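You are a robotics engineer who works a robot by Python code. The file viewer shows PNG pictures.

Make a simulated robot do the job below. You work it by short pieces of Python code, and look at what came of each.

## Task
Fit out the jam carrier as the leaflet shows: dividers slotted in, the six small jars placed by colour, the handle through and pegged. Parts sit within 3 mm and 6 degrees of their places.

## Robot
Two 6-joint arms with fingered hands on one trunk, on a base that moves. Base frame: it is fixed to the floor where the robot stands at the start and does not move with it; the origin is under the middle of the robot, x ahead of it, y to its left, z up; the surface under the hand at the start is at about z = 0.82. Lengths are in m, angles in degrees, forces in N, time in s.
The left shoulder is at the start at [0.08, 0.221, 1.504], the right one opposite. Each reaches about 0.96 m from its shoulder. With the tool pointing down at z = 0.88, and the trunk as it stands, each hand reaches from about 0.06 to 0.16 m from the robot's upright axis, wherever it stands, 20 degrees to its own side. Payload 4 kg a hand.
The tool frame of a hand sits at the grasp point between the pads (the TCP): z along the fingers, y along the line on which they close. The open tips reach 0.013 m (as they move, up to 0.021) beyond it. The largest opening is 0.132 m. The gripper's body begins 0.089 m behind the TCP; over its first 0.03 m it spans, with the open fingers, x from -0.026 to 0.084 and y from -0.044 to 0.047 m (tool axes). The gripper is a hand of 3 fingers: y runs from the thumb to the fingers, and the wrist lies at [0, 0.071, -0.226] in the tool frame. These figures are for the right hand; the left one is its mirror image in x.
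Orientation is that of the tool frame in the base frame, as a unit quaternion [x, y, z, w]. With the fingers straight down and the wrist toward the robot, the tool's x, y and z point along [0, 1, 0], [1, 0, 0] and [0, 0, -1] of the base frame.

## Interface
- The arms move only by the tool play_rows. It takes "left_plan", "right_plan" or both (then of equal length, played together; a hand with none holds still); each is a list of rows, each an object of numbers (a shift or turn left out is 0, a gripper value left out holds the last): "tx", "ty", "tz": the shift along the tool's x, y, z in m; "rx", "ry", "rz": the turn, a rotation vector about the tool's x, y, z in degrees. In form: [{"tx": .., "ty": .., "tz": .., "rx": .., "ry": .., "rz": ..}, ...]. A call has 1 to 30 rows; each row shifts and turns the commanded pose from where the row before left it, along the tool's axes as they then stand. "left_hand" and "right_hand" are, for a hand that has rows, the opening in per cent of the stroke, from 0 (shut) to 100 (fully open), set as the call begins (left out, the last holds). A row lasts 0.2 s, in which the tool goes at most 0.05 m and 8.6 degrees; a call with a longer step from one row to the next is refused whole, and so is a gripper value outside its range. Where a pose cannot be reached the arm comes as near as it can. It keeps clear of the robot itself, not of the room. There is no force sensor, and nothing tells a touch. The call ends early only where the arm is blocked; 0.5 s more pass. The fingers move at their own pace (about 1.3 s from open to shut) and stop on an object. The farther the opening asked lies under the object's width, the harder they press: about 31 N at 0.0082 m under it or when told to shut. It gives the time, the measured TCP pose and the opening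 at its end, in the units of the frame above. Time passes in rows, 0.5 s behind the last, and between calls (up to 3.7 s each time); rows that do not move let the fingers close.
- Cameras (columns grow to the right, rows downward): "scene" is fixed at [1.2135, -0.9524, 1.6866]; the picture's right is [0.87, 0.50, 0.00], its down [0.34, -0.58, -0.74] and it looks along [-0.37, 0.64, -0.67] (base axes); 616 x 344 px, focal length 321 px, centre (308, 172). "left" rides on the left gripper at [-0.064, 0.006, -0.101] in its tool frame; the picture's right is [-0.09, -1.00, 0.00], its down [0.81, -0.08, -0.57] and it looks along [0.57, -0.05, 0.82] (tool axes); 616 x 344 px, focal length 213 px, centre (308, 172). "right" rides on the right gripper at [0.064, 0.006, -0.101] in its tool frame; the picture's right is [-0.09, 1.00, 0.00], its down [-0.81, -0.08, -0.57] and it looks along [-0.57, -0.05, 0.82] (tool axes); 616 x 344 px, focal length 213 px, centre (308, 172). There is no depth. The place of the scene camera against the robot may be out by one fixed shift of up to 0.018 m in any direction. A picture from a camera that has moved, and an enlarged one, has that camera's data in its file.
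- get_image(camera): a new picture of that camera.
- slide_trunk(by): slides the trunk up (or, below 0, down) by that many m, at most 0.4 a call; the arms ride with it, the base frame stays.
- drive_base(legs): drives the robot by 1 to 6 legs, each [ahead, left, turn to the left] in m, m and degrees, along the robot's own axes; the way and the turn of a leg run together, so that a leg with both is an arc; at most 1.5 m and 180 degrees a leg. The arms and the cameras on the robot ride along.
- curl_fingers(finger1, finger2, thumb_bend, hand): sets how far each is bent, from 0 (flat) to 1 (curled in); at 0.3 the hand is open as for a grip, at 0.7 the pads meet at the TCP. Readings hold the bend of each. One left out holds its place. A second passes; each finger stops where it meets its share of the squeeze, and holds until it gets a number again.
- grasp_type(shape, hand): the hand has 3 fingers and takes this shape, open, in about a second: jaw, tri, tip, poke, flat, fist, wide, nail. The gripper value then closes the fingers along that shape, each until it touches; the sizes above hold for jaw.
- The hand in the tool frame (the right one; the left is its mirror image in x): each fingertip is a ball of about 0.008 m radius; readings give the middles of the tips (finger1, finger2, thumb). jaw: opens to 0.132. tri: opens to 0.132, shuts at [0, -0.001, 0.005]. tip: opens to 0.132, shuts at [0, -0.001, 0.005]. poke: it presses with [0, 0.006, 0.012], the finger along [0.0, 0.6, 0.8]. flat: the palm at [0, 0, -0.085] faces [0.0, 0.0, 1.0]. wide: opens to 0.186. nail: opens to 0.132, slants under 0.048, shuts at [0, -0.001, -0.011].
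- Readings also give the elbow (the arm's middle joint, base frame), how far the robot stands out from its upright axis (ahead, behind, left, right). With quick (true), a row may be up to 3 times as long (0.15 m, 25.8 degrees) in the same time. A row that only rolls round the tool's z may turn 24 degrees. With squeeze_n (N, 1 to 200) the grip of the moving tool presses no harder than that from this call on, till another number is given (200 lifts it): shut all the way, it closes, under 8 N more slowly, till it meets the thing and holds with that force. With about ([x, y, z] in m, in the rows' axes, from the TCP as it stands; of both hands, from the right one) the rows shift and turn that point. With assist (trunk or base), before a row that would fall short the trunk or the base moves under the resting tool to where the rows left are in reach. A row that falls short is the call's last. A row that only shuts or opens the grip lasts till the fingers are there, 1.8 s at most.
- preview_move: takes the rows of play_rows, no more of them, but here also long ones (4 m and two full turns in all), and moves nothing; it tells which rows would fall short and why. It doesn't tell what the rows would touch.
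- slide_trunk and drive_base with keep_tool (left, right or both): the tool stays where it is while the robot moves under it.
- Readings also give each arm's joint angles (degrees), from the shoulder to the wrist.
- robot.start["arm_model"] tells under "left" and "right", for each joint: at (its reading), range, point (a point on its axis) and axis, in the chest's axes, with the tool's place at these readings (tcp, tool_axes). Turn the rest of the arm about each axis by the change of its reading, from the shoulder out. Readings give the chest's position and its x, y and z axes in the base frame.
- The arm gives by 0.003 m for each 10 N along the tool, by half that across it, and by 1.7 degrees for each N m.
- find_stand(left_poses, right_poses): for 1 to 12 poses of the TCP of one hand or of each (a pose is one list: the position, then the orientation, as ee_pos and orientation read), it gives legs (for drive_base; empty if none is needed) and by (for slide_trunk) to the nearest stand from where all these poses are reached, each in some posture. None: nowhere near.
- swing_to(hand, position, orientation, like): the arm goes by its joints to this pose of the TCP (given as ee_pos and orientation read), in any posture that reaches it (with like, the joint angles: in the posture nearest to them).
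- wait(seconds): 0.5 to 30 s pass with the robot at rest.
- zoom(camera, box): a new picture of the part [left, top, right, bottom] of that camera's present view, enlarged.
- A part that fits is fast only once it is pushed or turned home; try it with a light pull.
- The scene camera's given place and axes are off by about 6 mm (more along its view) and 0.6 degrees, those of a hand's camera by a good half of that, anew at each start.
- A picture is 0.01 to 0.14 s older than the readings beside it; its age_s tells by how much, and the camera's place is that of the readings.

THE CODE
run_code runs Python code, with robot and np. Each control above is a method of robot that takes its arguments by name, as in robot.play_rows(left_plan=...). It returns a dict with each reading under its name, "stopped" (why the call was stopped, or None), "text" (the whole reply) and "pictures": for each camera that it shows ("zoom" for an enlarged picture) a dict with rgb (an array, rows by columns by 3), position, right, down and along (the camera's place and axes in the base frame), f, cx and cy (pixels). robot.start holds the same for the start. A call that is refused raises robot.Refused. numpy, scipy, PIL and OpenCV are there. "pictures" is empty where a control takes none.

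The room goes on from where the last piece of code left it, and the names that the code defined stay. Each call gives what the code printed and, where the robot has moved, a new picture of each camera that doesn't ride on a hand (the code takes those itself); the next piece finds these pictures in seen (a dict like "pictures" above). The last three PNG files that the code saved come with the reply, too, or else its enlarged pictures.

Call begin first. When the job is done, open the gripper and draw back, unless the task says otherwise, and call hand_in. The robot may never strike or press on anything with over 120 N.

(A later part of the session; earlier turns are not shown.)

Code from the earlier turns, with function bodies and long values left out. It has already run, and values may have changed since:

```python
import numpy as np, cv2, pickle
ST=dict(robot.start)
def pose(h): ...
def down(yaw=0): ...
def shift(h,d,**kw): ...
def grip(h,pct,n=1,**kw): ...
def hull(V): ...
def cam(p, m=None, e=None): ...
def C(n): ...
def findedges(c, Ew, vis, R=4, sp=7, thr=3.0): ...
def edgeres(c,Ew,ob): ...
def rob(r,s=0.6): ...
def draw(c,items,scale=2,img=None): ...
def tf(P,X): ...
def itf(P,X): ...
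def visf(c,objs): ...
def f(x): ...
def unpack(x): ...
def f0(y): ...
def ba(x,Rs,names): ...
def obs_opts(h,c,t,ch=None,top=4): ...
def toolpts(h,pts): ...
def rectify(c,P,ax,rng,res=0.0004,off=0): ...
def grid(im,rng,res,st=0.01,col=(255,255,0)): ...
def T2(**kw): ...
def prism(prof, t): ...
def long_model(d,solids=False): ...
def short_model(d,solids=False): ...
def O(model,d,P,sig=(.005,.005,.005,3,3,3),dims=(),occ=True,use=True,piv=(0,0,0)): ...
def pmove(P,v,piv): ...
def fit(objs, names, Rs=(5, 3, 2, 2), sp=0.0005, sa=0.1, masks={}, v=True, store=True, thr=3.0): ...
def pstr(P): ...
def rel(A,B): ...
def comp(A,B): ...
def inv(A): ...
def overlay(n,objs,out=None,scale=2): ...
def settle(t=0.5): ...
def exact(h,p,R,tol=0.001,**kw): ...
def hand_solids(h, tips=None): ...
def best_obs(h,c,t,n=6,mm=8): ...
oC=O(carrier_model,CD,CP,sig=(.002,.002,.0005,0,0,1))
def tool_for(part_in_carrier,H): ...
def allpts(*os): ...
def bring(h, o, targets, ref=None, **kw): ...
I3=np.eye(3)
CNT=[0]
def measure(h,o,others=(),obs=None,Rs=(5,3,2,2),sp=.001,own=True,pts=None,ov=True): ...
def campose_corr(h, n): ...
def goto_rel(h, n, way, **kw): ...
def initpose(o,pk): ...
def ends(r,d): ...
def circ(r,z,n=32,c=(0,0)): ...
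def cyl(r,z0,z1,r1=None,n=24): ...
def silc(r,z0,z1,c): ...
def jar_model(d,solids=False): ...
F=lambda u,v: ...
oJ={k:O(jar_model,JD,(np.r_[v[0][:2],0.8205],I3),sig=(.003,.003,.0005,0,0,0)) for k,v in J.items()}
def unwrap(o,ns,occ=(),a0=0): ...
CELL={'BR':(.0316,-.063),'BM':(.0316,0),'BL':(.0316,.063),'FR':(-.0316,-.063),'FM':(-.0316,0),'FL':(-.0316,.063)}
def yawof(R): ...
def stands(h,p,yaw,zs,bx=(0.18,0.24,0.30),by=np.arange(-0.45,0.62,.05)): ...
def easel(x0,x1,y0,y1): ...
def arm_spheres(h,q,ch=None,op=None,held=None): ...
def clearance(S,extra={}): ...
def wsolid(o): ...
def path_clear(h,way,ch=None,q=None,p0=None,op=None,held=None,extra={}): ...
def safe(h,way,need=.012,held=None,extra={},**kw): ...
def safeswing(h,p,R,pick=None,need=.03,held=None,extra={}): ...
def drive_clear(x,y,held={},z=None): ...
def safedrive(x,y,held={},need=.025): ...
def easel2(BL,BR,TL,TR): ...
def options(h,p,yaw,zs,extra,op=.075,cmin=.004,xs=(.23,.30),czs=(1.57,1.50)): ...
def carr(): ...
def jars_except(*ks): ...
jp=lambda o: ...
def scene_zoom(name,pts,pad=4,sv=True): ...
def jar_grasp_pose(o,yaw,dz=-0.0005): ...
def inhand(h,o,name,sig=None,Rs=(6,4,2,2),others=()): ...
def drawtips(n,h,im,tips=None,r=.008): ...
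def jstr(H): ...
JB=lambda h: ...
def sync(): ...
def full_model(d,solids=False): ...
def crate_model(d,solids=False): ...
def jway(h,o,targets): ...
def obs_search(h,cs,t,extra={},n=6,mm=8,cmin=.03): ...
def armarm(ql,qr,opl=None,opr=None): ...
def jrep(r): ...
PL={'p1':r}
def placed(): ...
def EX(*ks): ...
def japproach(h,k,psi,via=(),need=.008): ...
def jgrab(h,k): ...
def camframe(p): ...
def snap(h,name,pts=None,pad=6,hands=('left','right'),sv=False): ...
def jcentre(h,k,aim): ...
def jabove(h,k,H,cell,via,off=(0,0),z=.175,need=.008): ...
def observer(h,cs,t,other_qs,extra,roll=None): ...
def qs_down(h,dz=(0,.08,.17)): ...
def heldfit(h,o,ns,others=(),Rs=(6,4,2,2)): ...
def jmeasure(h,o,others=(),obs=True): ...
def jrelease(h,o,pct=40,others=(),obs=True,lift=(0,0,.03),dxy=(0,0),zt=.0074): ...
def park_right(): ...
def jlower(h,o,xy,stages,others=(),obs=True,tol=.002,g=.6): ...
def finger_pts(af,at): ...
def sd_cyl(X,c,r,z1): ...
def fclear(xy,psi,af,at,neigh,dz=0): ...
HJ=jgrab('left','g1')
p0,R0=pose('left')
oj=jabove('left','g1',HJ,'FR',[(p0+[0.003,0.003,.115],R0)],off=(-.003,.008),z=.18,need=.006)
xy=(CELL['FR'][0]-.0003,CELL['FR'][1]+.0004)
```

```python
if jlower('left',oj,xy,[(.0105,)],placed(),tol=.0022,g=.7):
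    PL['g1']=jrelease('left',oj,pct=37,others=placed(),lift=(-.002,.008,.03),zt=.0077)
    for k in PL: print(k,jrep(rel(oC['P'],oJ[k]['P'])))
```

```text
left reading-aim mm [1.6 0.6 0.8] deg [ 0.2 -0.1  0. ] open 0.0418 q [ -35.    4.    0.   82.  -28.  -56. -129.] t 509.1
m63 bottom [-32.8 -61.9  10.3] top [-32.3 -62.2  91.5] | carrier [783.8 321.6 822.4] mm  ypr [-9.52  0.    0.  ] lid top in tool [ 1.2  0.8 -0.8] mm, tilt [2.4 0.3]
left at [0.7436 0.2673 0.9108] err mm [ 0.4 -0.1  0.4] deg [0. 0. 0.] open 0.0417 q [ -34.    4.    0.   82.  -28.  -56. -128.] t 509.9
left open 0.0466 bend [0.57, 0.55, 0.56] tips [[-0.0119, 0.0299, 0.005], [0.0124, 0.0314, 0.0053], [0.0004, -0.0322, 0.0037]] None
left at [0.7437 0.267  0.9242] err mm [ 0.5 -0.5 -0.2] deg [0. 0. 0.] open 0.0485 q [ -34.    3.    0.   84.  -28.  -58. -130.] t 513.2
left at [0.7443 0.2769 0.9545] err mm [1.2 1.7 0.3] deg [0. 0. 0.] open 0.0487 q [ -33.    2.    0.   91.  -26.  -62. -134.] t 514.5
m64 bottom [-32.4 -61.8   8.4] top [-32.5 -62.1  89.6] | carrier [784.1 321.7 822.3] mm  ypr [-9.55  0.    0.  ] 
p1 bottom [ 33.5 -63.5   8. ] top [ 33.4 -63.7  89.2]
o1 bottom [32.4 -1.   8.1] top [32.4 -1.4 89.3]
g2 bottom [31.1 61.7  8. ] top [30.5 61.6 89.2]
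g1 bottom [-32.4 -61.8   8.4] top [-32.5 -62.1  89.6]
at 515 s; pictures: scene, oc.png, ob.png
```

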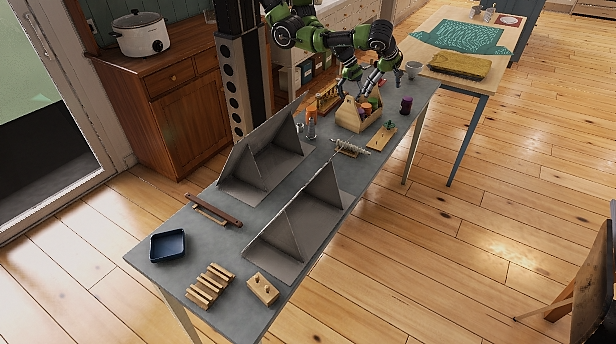

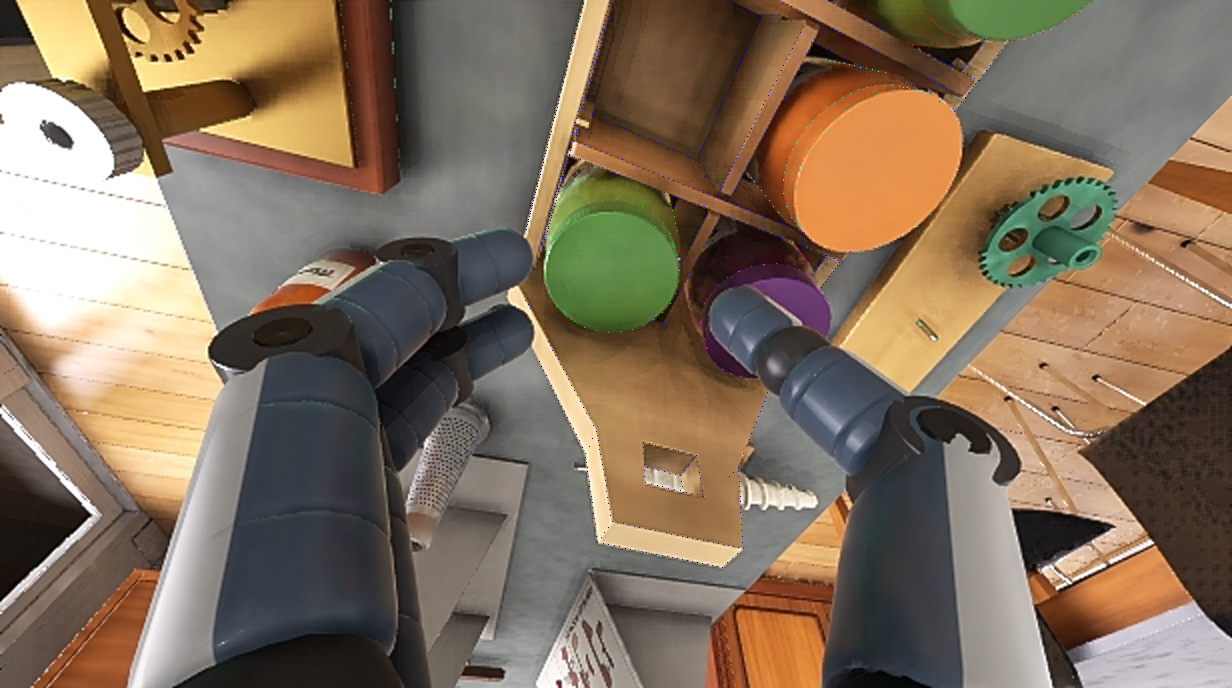

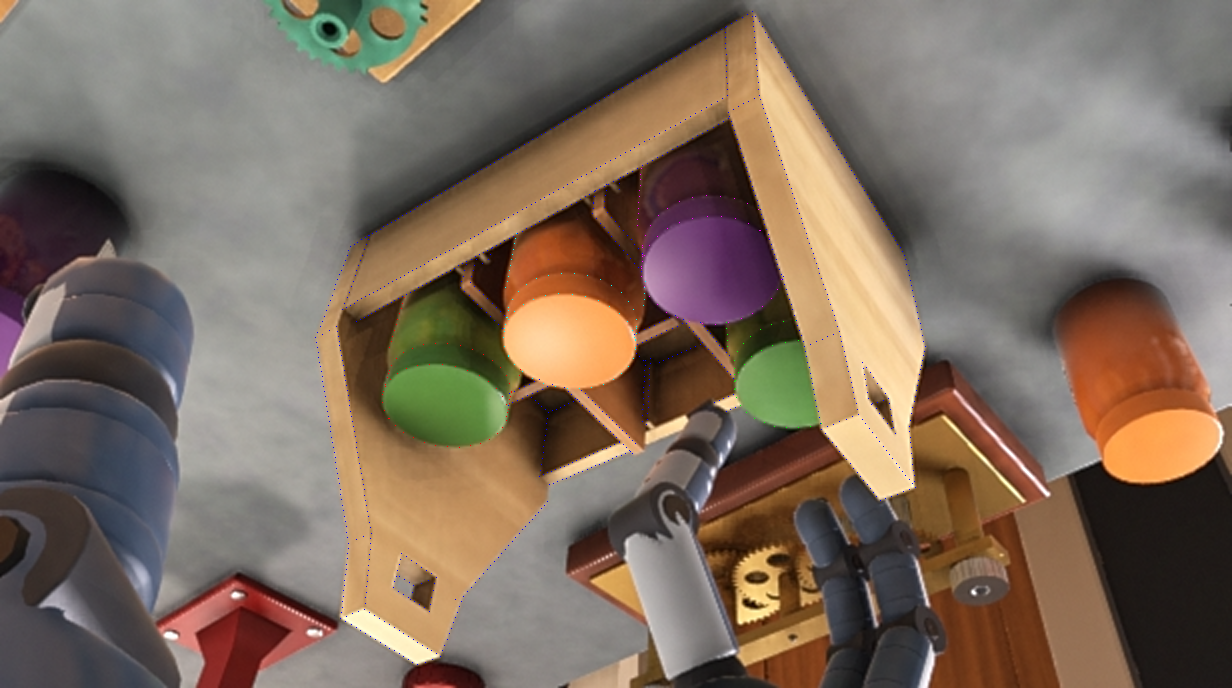

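```python
for k in PL: PL[k]=rel(oC['P'],oJ[k]['P'])
p0,R0=pose('left')
safe('left',[(tf(oC['P'],[-.034,-.045,.21]),R0),([0.78,0.42,1.12],down(215))],extra=EX(),need=.001,grip=48)
ne=[PL[k][0][:2] for k in PL]
print([(p,fclear(CELL['FM'],p,.034,.036,ne)) for p in (205,210,215,220,225)])
psi=215; pyaw=psi+yawof(oJ['p2']['P'][1]); pc=tf(oC['P'],[*CELL['FM'],0])
print(options('left',oJ['p2']['P'][0],pyaw,(.9,.96),EX('p2'),czs=(1.57,),xs=(.26,.31),op=.066,cmin=0))
print(stands('left',pc,psi-9.5,(.905,1.0,1.09),bx=(.26,.31)))
```

```text
clear (0.027, 'crate_model40_18') margin 22
left at [0.7805 0.4186 1.1207] err mm [ 0.5 -1.4  0.7] deg [-0.6  0.2  0.1] open 0.0626 q [ -17.    6.    0.  114.  -30.  -93. -136.] t 516.8
[(205, (0.9, 26.5)), (210, (3.8, 26.5)), (215, (5.8, 26.5)), (220, (2.5, 26.5)), (225, (-0.8, 26.5))]
[(1.57, 0.31, 0.0, '-', 11, (0.036, 'carrier')), (1.57, 0.31, 0.1, '-', 22, (0.036, 'carrier')), (1.57, 0.31, 0.2, '-', 34, (0.036, 'carrier')), (1.57, 0.31, 0.3, '-', 46, (0.036, 'carrier')), (1.57, 0.31, 0.4, '-', 37, (0.036, 'carrier'))]
{'+': {0.26: (-0.35, -0.25), 0.31: (-0.4, -0.25)}, '-': {0.26: (0.05, 0.5), 0.31: (0.05, 0.55)}}
at 517 s; pictures: scene
```

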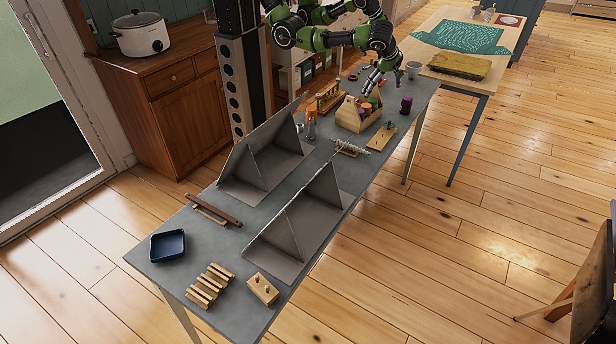

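```python
safedrive(0.31,0.29)
H=japproach('left','p2',214,via=[([0.93,0.49,1.05],down(216))],need=.01)
jcentre('left','p2',np.array([0.0003,0,-.0003])); HJ=jgrab('left','p2')
p0,R0=pose('left')
oj=jabove('left','p2',HJ,'FM',[(p0+[-0.01,0,.10],R0),([0.90,0.45,1.09],R0),([0.80,0.35,1.09],down(208))],off=(-.002,0),z=.175,need=.006); oj['H']=HJ
print('arm-arm',[armarm(q,np.array(ST['right_joint angles'])) for q in qs_down('left')])
bring('left',oj,[([CELL['FM'][0]-.001,0,.105],I3)],step=.012)
r=jmeasure('left',oj,placed())
```

```text
drive clear [(0.148, 'mill'), (0.084, 'near easel')]
base [0.3159, 0.2941, -0.8] None t 518.6
clear (0.047, 'crate_model40_9') margin 25
left at [0.9611 0.4954 0.9369] err mm [ 0.6  0.7 -2.7] deg [-0.1 -0.1 -0. ] open 0.0626 q [  -6.   22.    0.   62.  -32.  -56. -126.] t 521.3
fit [('j65a', 107, 0.25)] {}
   jar_model [961.  494.  818.9] mm  ypr [2. 0. 0.] sd [0.8  0.8  0.64 0.   0.   0.  ]
((0.035, 'carrier'), 47)
left at [0.9619 0.4949 0.8999] err mm [1.8 1.7 0.3] deg [-0.1 -0.1  0. ] open 0.0626 q [  -6.   24.    0.   52.  -35.  -50. -120.] t 523.4
lid top in tool [-0.7  0.3 -0.4] mm, tilt [0.2 0. ]
lid top in tool [-0.7  0.3 -0.4] mm, tilt [0.2 0. ]
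lid top in tool [-0.3 -0.6 -0. ] mm, tilt [0.3 0. ]
left open 0.0414 bend [0.59, 0.58, 0.56] tips [[-0.0123, 0.0266, 0.0052], [0.0128, 0.0277, 0.0053], [-0.0009, -0.0297, 0.0032]] None
left at [0.961  0.4946 0.9214] err mm [-0.8 -1.9  0.1] deg [-0.2 -0.1 -0. ] open 0.0414 q [  -6.   22.    0.   58.  -33.  -54. -124.] t 528.8
lid top in tool [-0.   0.1 -0.5] mm, tilt [1.  0.3] 0.0414
clear (0.02, 'crate_model40_8') margin 24
left at [0.7489 0.3279 1.08  ] err mm [-2.2  0.7  2. ] deg [-0.3  0.4  0.1] open 0.0414 q [ -35.   -2.    0.  116.  -33.  -91. -127.] t 534.0
arm-arm [0.105, 0.111, 0.143]
left reading-aim mm [ 1.3  1.  -2.7] deg [-0.   0.2  0. ] open 0.041 q [ -35.   -3.    0.  106.  -34.  -80. -120.] t 536.7
m68 bottom [-32.7   0.5 102.4] top [-31.8   1.5 183.6] | carrier [784.1 321.3 822.4] mm  ypr [-9.52  0.    0.  ] lid top in tool [ 0.1 -0.4  0.2] mm, tilt [ 0.8 -0.6]
at 537 s; pictures: scene, oc.png, ob.png
```

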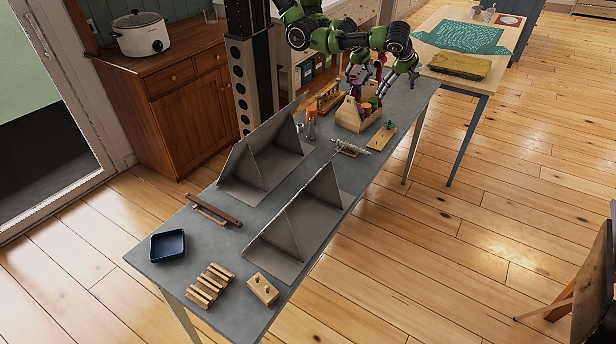

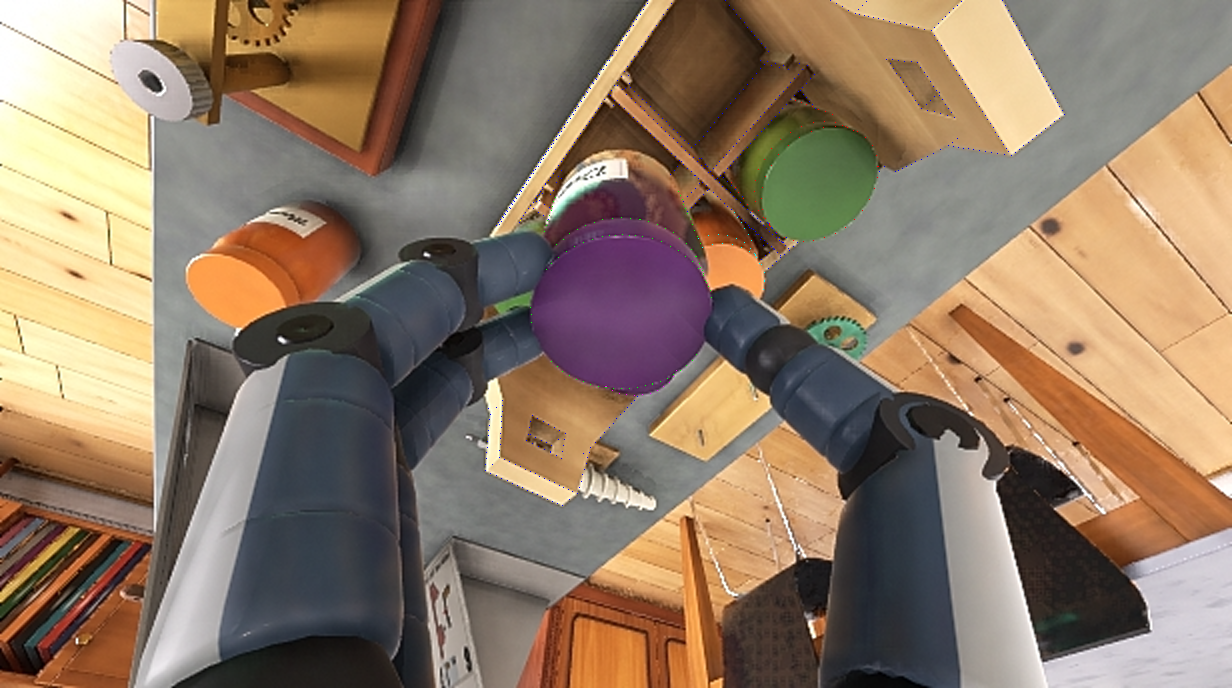

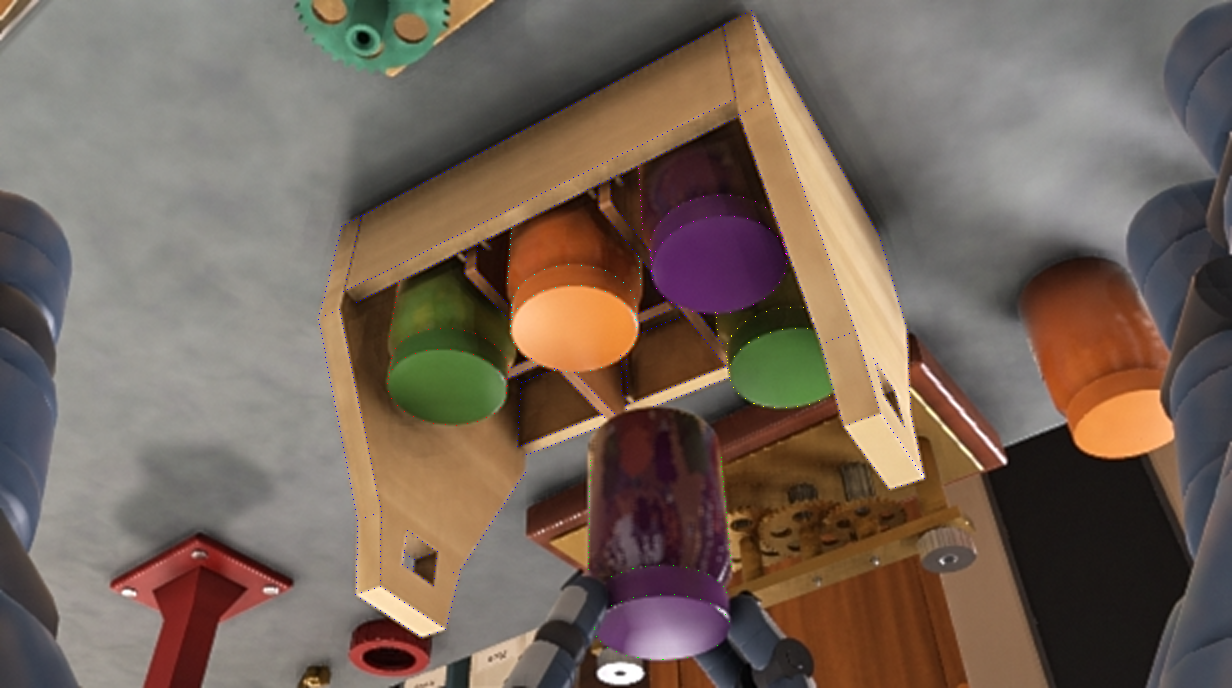

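```python
xy=(CELL['FM'][0],-.0002)
ok=jlower('left',oj,xy,[(.09,.072)],placed(),tol=.004,g=.8)
if ok and jlower('left',oj,xy,[(.066,),(.052,),(.03,),(.016,),(.0105,)],placed(),tol=.0022,g=.7):
    PL['p2']=jrelease('left',oj,pct=39,others=placed(),lift=(0,0,.03),zt=.0077)
    for k in PL: print(k,jrep(rel(oC['P'],oJ[k]['P'])))
```

```text
left reading-aim mm [2.4 0.5 2.4] deg [ 0.  -0.1 -0.4] open 0.041 q [ -36.   -4.    0.  101.  -35.  -76. -117.] t 539.3
m69 bottom [-30.3   0.2  72.9] top [-30.5   0.1 154.1] | carrier [784.2 321.3 822.4] mm  ypr [-9.6  0.   0. ] lid top in tool [ 0.1 -0.3 -0.1] mm, tilt [ 0.7 -0.5]
left reading-aim mm [-1.5 -0.1  0.7] deg [-0.1 -0.2  0.2] open 0.041 q [ -36.   -4.    0.  100.  -35.  -76. -116.] t 540.5
m70 bottom [-30.3   1.2  66.6] top [-31.    0.2 147.8] | carrier [784.2 321.1 822.4] mm  ypr [-9.55  0.    0.  ] lid top in tool [ 0.2 -0.3  0.1] mm, tilt [1.  0.3]
left reading-aim mm [ 0.3 -2.4 -1.2] deg [ 0.1 -0.1 -0.1] open 0.041 q [ -36.   -4.    0.   97.  -35.  -73. -115.] t 542.2
m71 bottom [-31.3  -1.2  51.5] top [-32.1  -1.1 132.7] | carrier [784.1 321.3 822.4] mm  ypr [-9.61  0.    0.  ] lid top in tool [ 0.1 -0.3 -0. ] mm, tilt [0.7 0.4]
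left reading-aim mm [-0.8  1.4 -1.4] deg [0.1 0.2 0. ] open 0.041 q [ -35.   -3.    0.   93.  -35.  -71. -114.] t 544.4
m72 bottom [-31.5   0.2  30.1] top [-31.3  -0.  111.3] | carrier [784.1 321.4 822.4] mm  ypr [-9.59  0.    0.  ] lid top in tool [ 0.2 -0.3 -0. ] mm, tilt [0.7 0.6]
left reading-aim mm [ 0.1 -0.5  2. ] deg [0.2 0.1 0. ] open 0.0411 q [ -35.   -3.    0.   90.  -36.  -69. -112.] t 546.0
m73 bottom [-31.4  -0.4  15.8] top [-31.2  -0.2  97. ] | carrier [784.1 321.4 822.3] mm  ypr [-9.55  0.    0.  ] lid top in tool [ 0.1 -0.4 -0.1] mm, tilt [0.4 0.5]
left reading-aim mm [ 0.8  0.2 -1.7] deg [-0.3 -0.5  0. ] open 0.0411 q [ -35.   -3.    0.   89.  -36.  -68. -111.] t 547.5
m74 bottom [-30.3  -0.2  10.6] top [-30.8   0.   91.8] | carrier [784.2 321.6 822.3] mm  ypr [-9.6  0.   0. ] lid top in tool [ 0.1 -0.4 -0.2] mm, tilt [0.5 0.3]
left at [0.7524 0.327  0.9117] err mm [-1.2  0.9  1.3] deg [0. 0. 0.] open 0.0411 q [ -35.   -3.    0.   89.  -36.  -68. -111.] t 548.0
left open 0.0514 bend [0.55, 0.55, 0.54] tips [[-0.0117, 0.0325, 0.0049], [0.012, 0.0323, 0.0053], [0.0004, -0.0345, 0.0035]] None
left at [0.7519 0.3273 0.9261] err mm [-1.9  0.2  1.3] deg [0. 0. 0.] open 0.0515 q [ -35.   -3.    0.   92.  -36.  -70. -112.] t 551.8
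left at [0.7524 0.3268 0.9556] err mm [ 0.5 -0.5 -0.5] deg [0. 0. 0.] open 0.0515 q [ -35.   -4.    0.   97.  -35.  -74. -115.] t 553.0
m75 bottom [-31.   -0.2   8.3] top [-31.1  -0.6  89.5] | carrier [784.3 321.8 822.4] mm  ypr [-9.59  0.    0.  ] 
p1 bottom [ 33.3 -63.5   8. ] top [ 33.1 -63.6  89.2]
o1 bottom [32.3 -0.9  8.1] top [32.3 -1.3 89.3]
g2 bottom [31.  61.8  8. ] top [30.4 61.7 89.2]
g1 bottom [-32.5 -61.7   8.3] top [-32.6 -62.   89.5]
p2 bottom [-31.   -0.2   8.3] top [-31.1  -0.6  89.5]
at 553 s; pictures: scene, oc.png, ob.png
```

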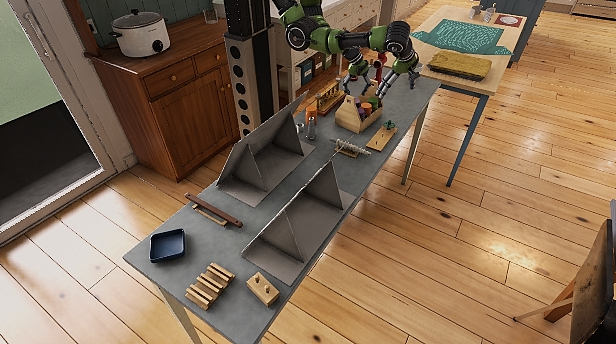

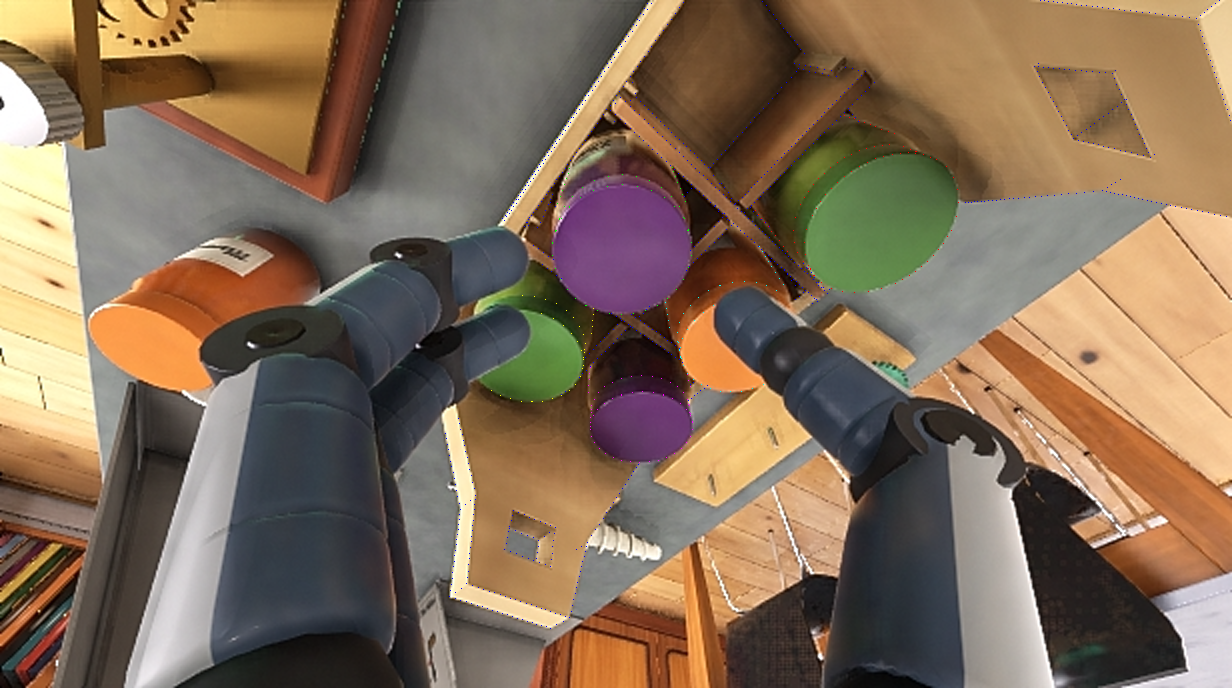

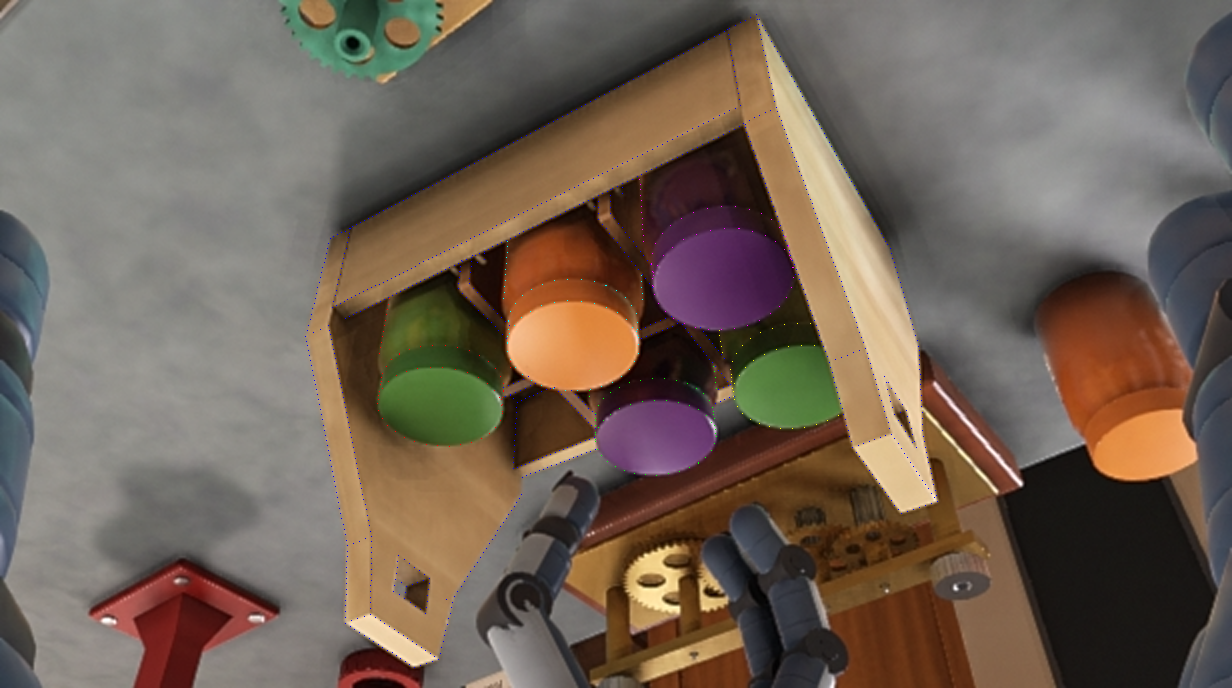

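```python
for k in PL: PL[k]=rel(oC['P'],oJ[k]['P'])
p0,R0=pose('left')
safe('left',[(tf(oC['P'],[-.034,0,.21]),R0),([0.78,0.42,1.12],down(215)),([0.78,0.56,1.19],down(222))],extra=EX(),need=.001,grip=100)
safe('right',[([0.80,0.03,1.2],down(226))],extra=EX())
safedrive(0.22,0.48)
safeswing('right',[0.70,0.20,1.19],down(132),pick=lambda s:s[5]<0,extra=EX())
grip('right',46)
H=japproach('right','o2',164,via=[([0.62,0.19,1.05],down(118))],need=.007)
```

```text
clear (0.041, 'crate_model40_20') margin 14
left at [0.7835 0.559  1.1899] err mm [ 3.5 -1.  -0.1] deg [ 0.2  0.2 -0.1] open 0.1319 q [   0.    4.    0.  131.  -26. -101. -151.] t 556.7
clear (0.082, 'near easel') margin 7
right at [0.7988 0.0298 1.2002] err mm [-1.2 -0.2  0.2] deg [ 0.1 -0.  -0. ] open 0.1314 q [  14.    9.    0.  126.   36. -108.  140.] t 559.2
drive clear [(0.163, 'mill'), (0.087, 'near easel')]
base [0.2167, 0.4766, 0.5] None t 561.4
swing clear (0.101, 'near easel') [   2.    7.    0.  127.  -29. -102. -147.]
None
right p [0.6995 0.1997 1.1888] z [ 0.001  0.003 -1.   ] y [-0.665  0.747  0.001] open 0.1314 q [   2.    6.    0.  128.  -29. -102. -147.]
right open 0.0596 bend [0.52, 0.52, 0.52] tips [[0.0129, 0.0379, 0.0053], [-0.0117, 0.0378, 0.0048], [0.0, -0.0387, 0.0038]] None
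clear (0.026, 'gearbar') margin 15
right at [0.6005 0.1778 0.9407] err mm [ 1.7 -2.8  1.1] deg [0.  0.  0.3] open 0.0603 q [   3.  -16.    0.  106.  -38.  -77. -106.] t 572.2
fit [('j76a', 104, 0.25)] {}
   jar_model [598.3 177.8 819.9] mm  ypr [-56.   0.   0.] sd [0.81 0.8  0.64 0.   0.   0.  ]
((0.019, 'gearbar'), 40)
right at [0.5977 0.1809 0.901 ] err mm [-2.2  2.3  0.6] deg [ 0. -0.  0.] open 0.0603 q [   3.  -15.    0.   98.  -39.  -72. -102.] t 574.3
lid top in tool [ 0.1 -2.  -0.1] mm, tilt [-0.2 -0. ]
at 575 s; pictures: scene, oc.png
```

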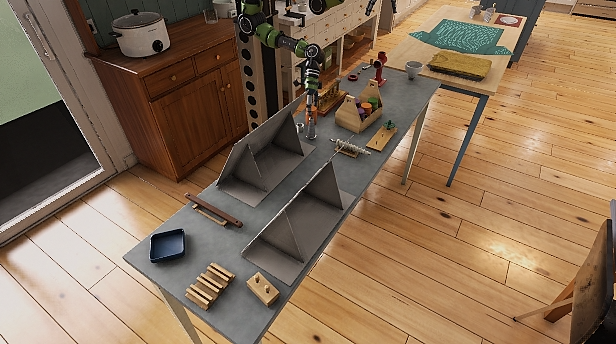

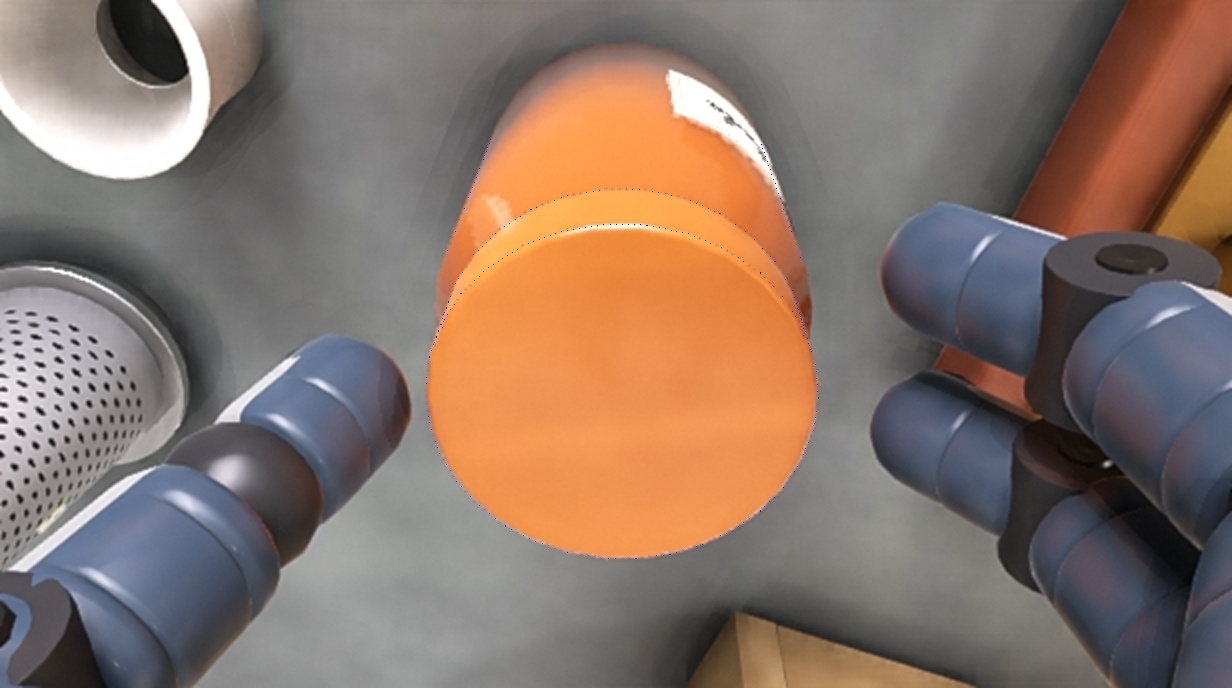

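```python
jcentre('right','o2',np.array([0,-.0005,-.0003])); HJ=jgrab('right','o2')
p0,R0=pose('right')
oj=jabove('right','o2',HJ,'FL',[(p0+[0.0,0.0,.10],R0),([0.66,0.27,1.085],down(130))],off=(-.003,-.008),z=.18,need=.006); oj['H']=HJ
observer('left',[[0.52,0.62,1.12],[0.55,0.66,1.15],[0.50,0.58,1.10]],[0.77,0.35,0.90],qs_down('right'),EX('o2'))
r=jmeasure('right',oj,placed())
bring('right',oj,[([CELL['FL'][0]-.002,CELL['FL'][1]-.004,.10],I3)],step=.012)
r=jmeasure('right',oj,placed())
```

```text
lid top in tool [ 0.1 -2.  -0.2] mm, tilt [-0.2 -0. ]
lid top in tool [ 0.2 -0.5  0.4] mm, tilt [-0.3 -0.1]
right open 0.041 bend [0.58, 0.58, 0.57] tips [[0.0117, 0.027, 0.0048], [-0.0111, 0.0283, 0.0056], [0.0005, -0.0293, 0.0043]] None
right at [0.5998 0.1801 0.9195] err mm [ 2.8  0.2 -0.4] deg [-0.1 -0.   0. ] open 0.0411 q [   3.  -15.    0.  102.  -39.  -74. -104.] t 578.8
lid top in tool [ 0.1  0.4 -0.8] mm, tilt [-1.3  0.4] 0.0411
clear (0.013, 'crate_model40_10') margin 22
right at [0.7609 0.3835 1.0847] err mm [1.2 1.8 2. ] deg [-0.2  0.1 -0.4] open 0.041 q [ -20.    8.    0.  105.  -27.  -84. -137.] t 583.1
observer [0.55, 0.66, 1.15] -30 arm-arm 0.092 (0.043, 'mill') 13
left at [0.6028 0.5793 1.0798] err mm [-1.4  0.1 -0.5] deg [0.1 0.1 0.2] open 0.1319 q [ -13.  -15.    0.  128.   -8.  -91. -111.] t 586.3
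m79 bottom [-34.4  58.8 181.6] top [-33.7  57.3 262.8] | carrier [784.5 321.2 822.2] mm  ypr [-9.54  0.    0.  ] lid top in tool [-0.  -0.1  0.2] mm, tilt [-0.1 -0.4]
right reading-aim mm [ 0.4 -2.6 -2.3] deg [ 0.4 -0.3  0.1] open 0.041 q [ -21.    6.    0.   94.  -30.  -72. -131.] t 588.7
m80 bottom [-31.3  58.2  97.3] top [-33.3  58.2 178.5] | carrier [784.8 320.7 822. ] mm  ypr [-9.54  0.    0.  ] lid top in tool [-0.2 -0.1  0.4] mm, tilt [-0.2  0.8]
at 589 s; pictures: scene, oc.png, ob.png
```

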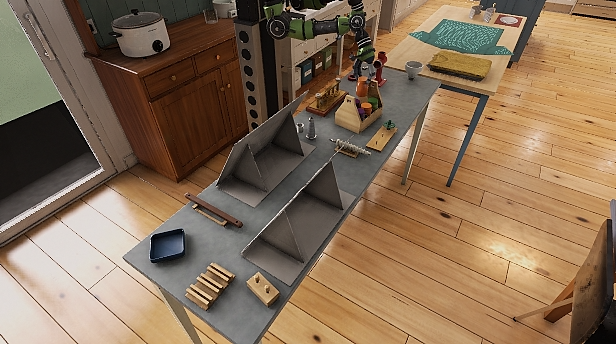

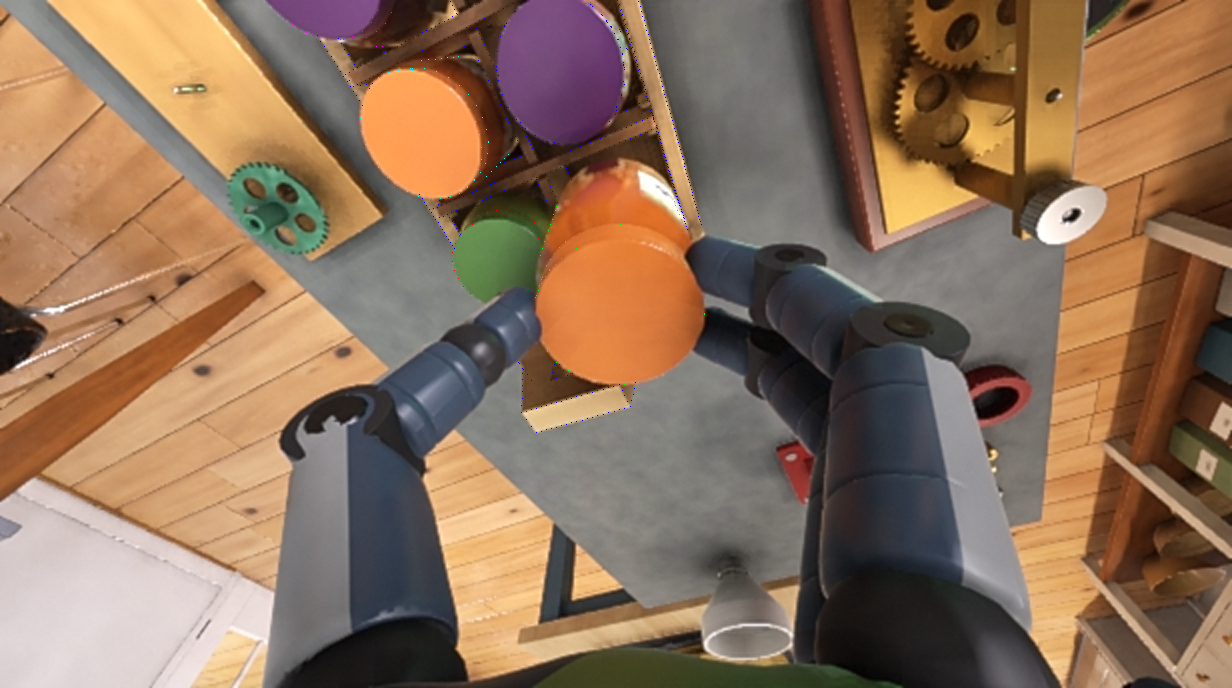

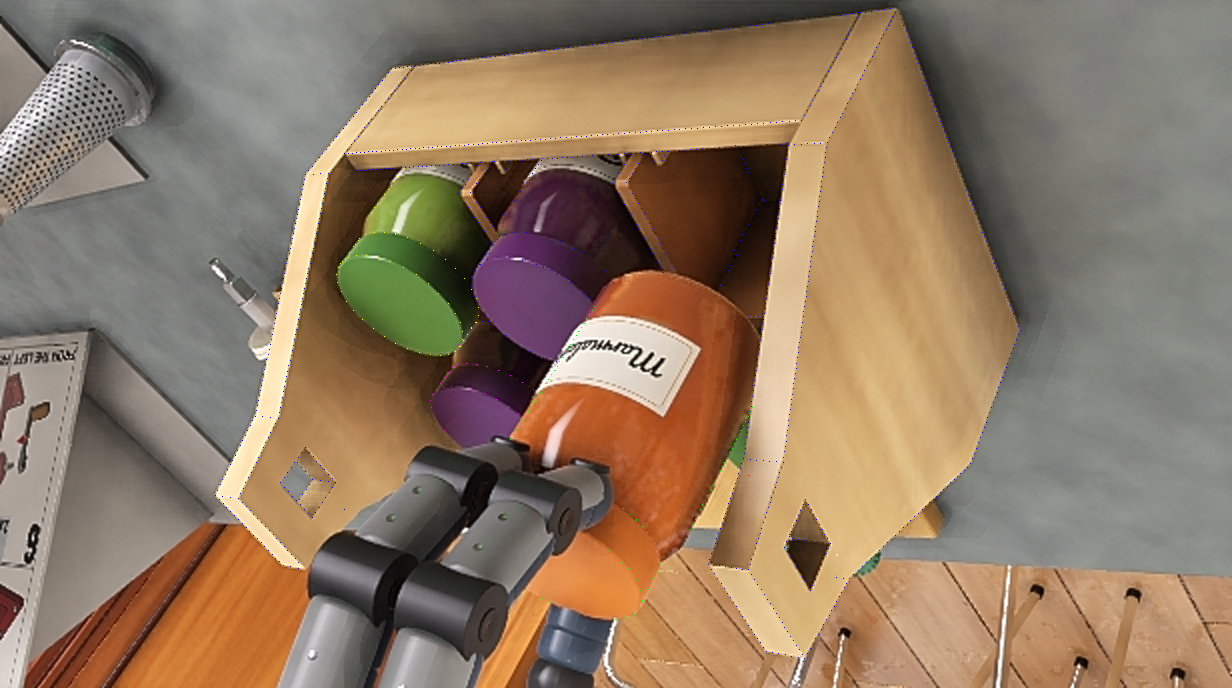

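```python
xy=(CELL['FL'][0]-.0007,CELL['FL'][1]-.0005)
ok=jlower('right',oj,xy,[(.09,.072)],placed(),tol=.004,g=.8)
ok=ok and jlower('right',oj,xy,[(.066,),(.052,),(.03,),(.016,)],placed(),tol=.0022,g=.7)
overlay('m%dd'%CNT[0],[oC,oj]+placed(),'od');
```

```text
right reading-aim mm [-0.7 -0.5  1.2] deg [-0.1  0.2  0.1] open 0.041 q [ -21.    7.    0.   88.  -30.  -69. -129.] t 591.1
m81 bottom [-33.6  60.   72.6] top [-32.5  61.4 153.8] | carrier [785.3 320.2 821.6] mm  ypr [-9.56  0.    0.  ] lid top in tool [-0.  -0.1 -0. ] mm, tilt [-1.1  0.3]
right reading-aim mm [-0.3  1.   0.1] deg [-0.   0.2  0.2] open 0.041 q [ -20.    7.    0.   88.  -29.  -67. -128.] t 592.3
m82 bottom [-33.   62.1  66.3] top [-32.4  62.2 147.5] | carrier [785.5 319.9 821.1] mm  ypr [-9.58  0.    0.  ] lid top in tool [-0.  -0.1 -0.1] mm, tilt [-1.3  0.2]
right reading-aim mm [ 1.3 -0.3 -0.4] deg [-0.2 -0.2  0.1] open 0.041 q [ -21.    7.    0.   85.  -30.  -65. -126.] t 593.9
m83 bottom [-31.9  62.1  51.7] top [-32.3  62.1 132.9] | carrier [785.2 319.9 821.1] mm  ypr [-9.63  0.    0.  ] lid top in tool [-0.  -0.1 -0. ] mm, tilt [-1.1  0.3]
right reading-aim mm [ 0.2 -2.  -1.1] deg [-0.2 -0.1 -0.3] open 0.041 q [ -20.    7.    0.   81.  -31.  -62. -124.] t 595.9
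m84 bottom [-30.6  61.1  30.5] top [-31.3  60.8 111.7] | carrier [785.  319.9 821.2] mm  ypr [-9.63  0.    0.  ] lid top in tool [ 0.1 -0.  -0.2] mm, tilt [-0.9  0.5]
right reading-aim mm [-0.7  1.8  0.4] deg [ 0.3  0.  -0. ] open 0.041 q [ -21.    8.    0.   78.  -31.  -60. -123.] t 597.4
m85 bottom [-33.5  63.   15.7] top [-33.1  62.8  96.9] | carrier [784.9 320.1 821.2] mm  ypr [-9.62  0.    0.  ] lid top in tool [ 0.2 -0.  -0.3] mm, tilt [-0.9  0.5]
at 597 s; pictures: scene, oc.png, ob.png, od.png
```

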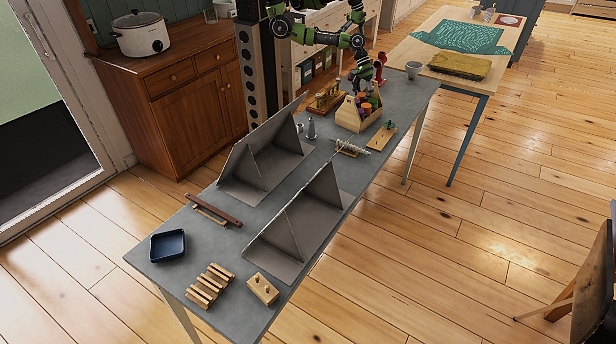

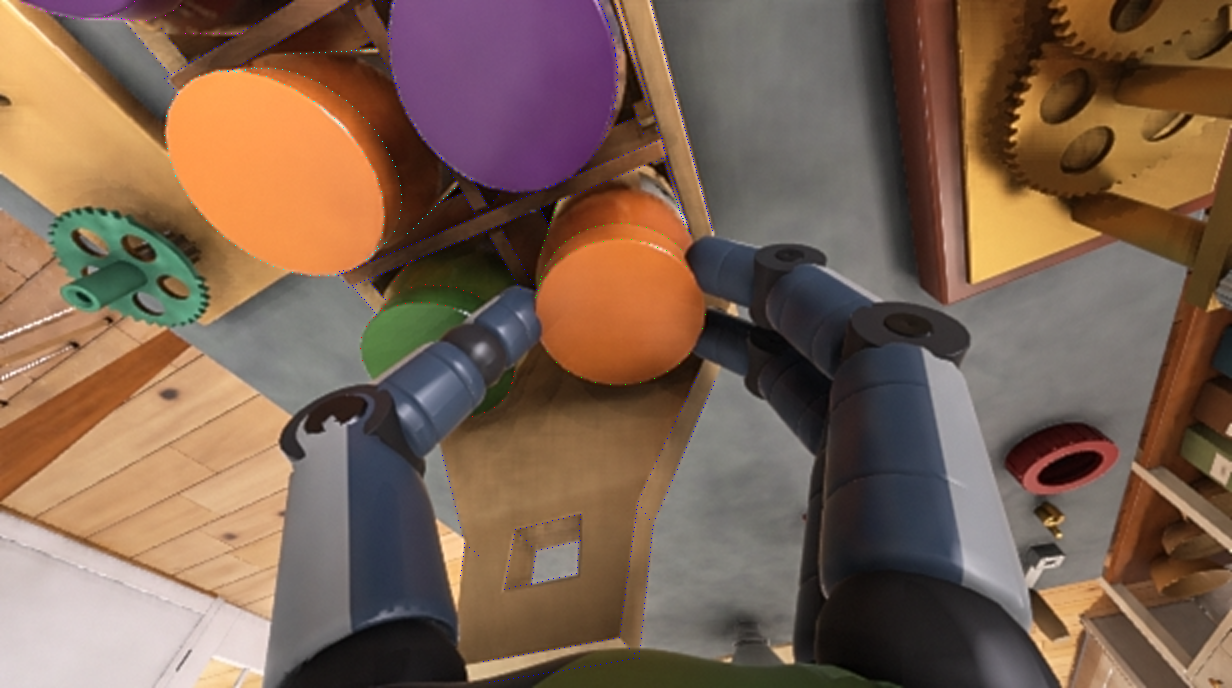

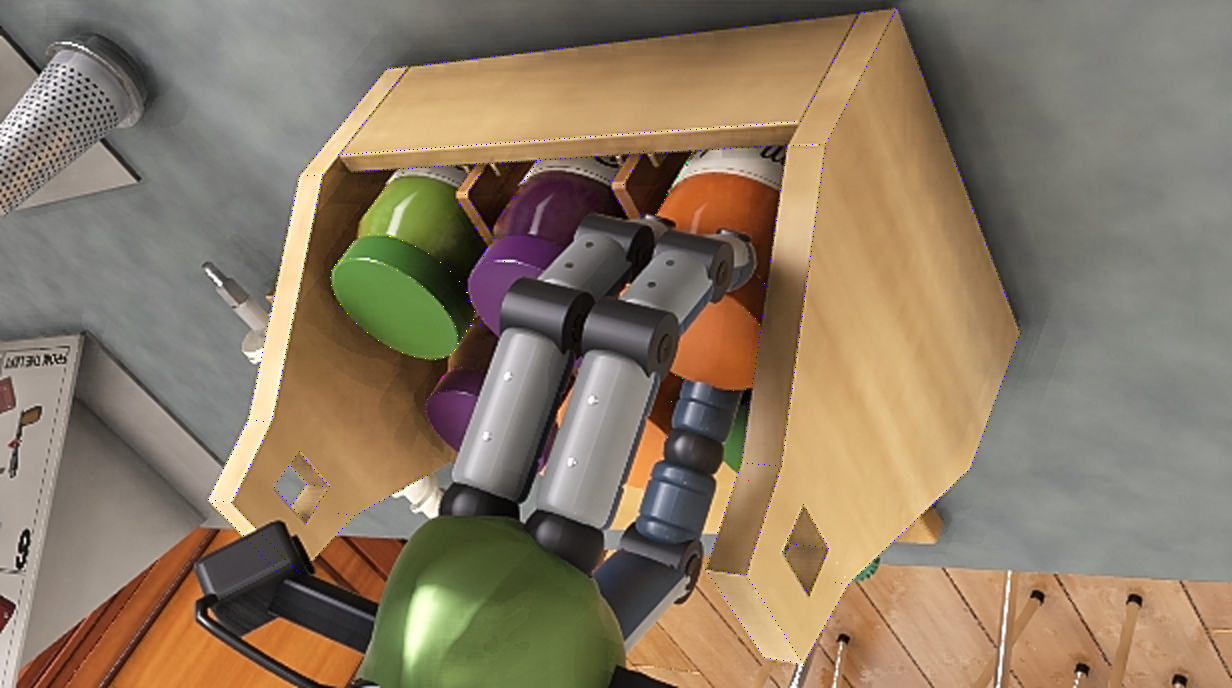

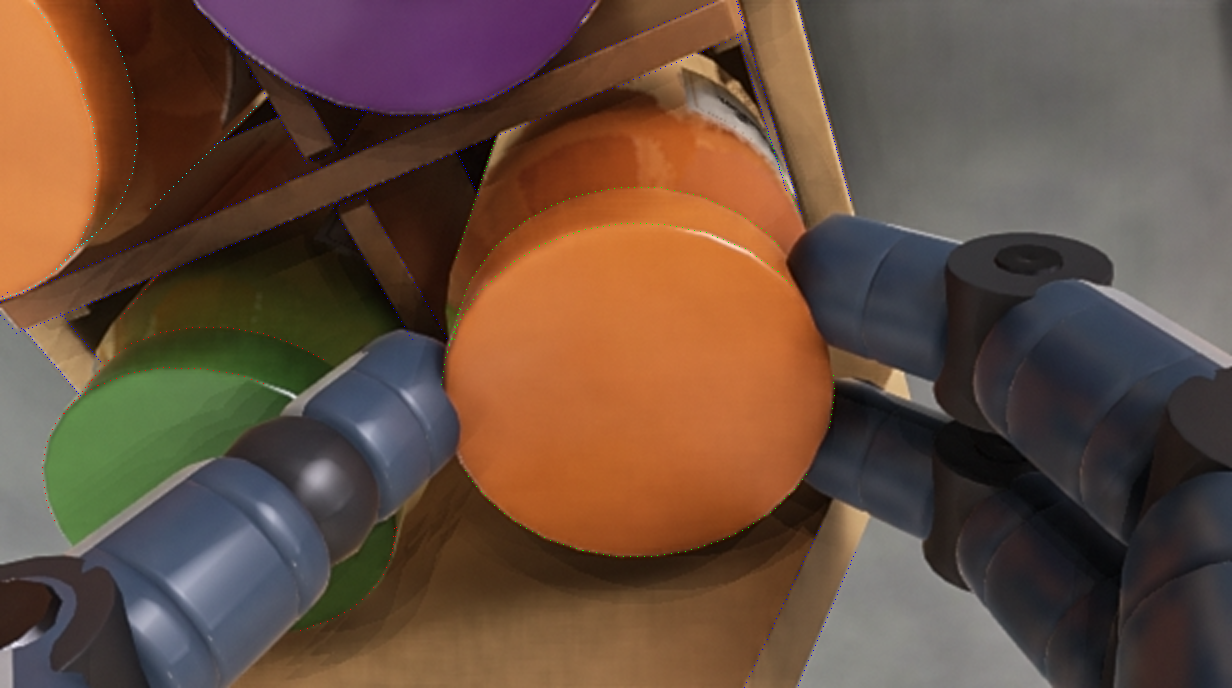

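```python
import inspect
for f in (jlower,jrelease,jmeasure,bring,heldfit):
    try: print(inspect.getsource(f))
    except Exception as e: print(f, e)
r=jlower('right',oj,xy,[(.0105,)],placed(),tol=.0022,g=.7)
print(r)
```

```text
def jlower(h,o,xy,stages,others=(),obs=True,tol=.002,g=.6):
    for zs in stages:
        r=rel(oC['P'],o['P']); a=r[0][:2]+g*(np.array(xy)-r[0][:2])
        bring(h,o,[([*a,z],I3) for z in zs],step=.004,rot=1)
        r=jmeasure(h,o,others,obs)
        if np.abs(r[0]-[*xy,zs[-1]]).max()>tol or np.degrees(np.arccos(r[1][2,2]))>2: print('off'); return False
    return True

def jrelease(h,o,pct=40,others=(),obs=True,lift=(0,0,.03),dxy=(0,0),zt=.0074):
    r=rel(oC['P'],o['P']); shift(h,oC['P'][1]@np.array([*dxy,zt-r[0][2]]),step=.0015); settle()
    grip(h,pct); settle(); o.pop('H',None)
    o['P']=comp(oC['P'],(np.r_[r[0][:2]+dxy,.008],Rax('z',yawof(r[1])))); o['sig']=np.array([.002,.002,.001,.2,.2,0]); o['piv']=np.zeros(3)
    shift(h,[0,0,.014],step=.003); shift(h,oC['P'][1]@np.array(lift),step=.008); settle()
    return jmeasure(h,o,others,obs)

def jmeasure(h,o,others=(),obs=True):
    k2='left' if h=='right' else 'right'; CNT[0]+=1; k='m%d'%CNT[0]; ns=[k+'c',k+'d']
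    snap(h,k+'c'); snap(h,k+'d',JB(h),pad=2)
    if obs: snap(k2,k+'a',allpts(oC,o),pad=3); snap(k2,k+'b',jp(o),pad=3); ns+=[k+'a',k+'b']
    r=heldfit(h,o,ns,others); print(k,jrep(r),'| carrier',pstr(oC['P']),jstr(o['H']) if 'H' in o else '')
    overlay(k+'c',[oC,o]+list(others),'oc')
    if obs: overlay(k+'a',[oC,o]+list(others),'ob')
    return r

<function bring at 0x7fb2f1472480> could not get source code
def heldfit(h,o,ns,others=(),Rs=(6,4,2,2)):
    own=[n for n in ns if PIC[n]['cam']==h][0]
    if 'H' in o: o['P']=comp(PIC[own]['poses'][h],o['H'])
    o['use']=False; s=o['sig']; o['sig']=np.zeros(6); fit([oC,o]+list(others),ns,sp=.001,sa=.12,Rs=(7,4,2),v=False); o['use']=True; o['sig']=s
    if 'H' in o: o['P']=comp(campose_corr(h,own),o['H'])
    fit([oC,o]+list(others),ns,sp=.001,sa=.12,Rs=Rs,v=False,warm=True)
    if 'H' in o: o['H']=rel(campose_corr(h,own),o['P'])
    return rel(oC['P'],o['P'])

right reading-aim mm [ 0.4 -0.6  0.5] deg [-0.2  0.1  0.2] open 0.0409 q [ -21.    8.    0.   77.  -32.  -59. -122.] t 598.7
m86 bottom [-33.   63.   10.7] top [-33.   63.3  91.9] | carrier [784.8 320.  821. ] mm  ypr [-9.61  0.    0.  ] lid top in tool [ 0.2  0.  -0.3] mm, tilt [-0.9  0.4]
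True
at 599 s; pictures: scene, oc.png, ob.png
```

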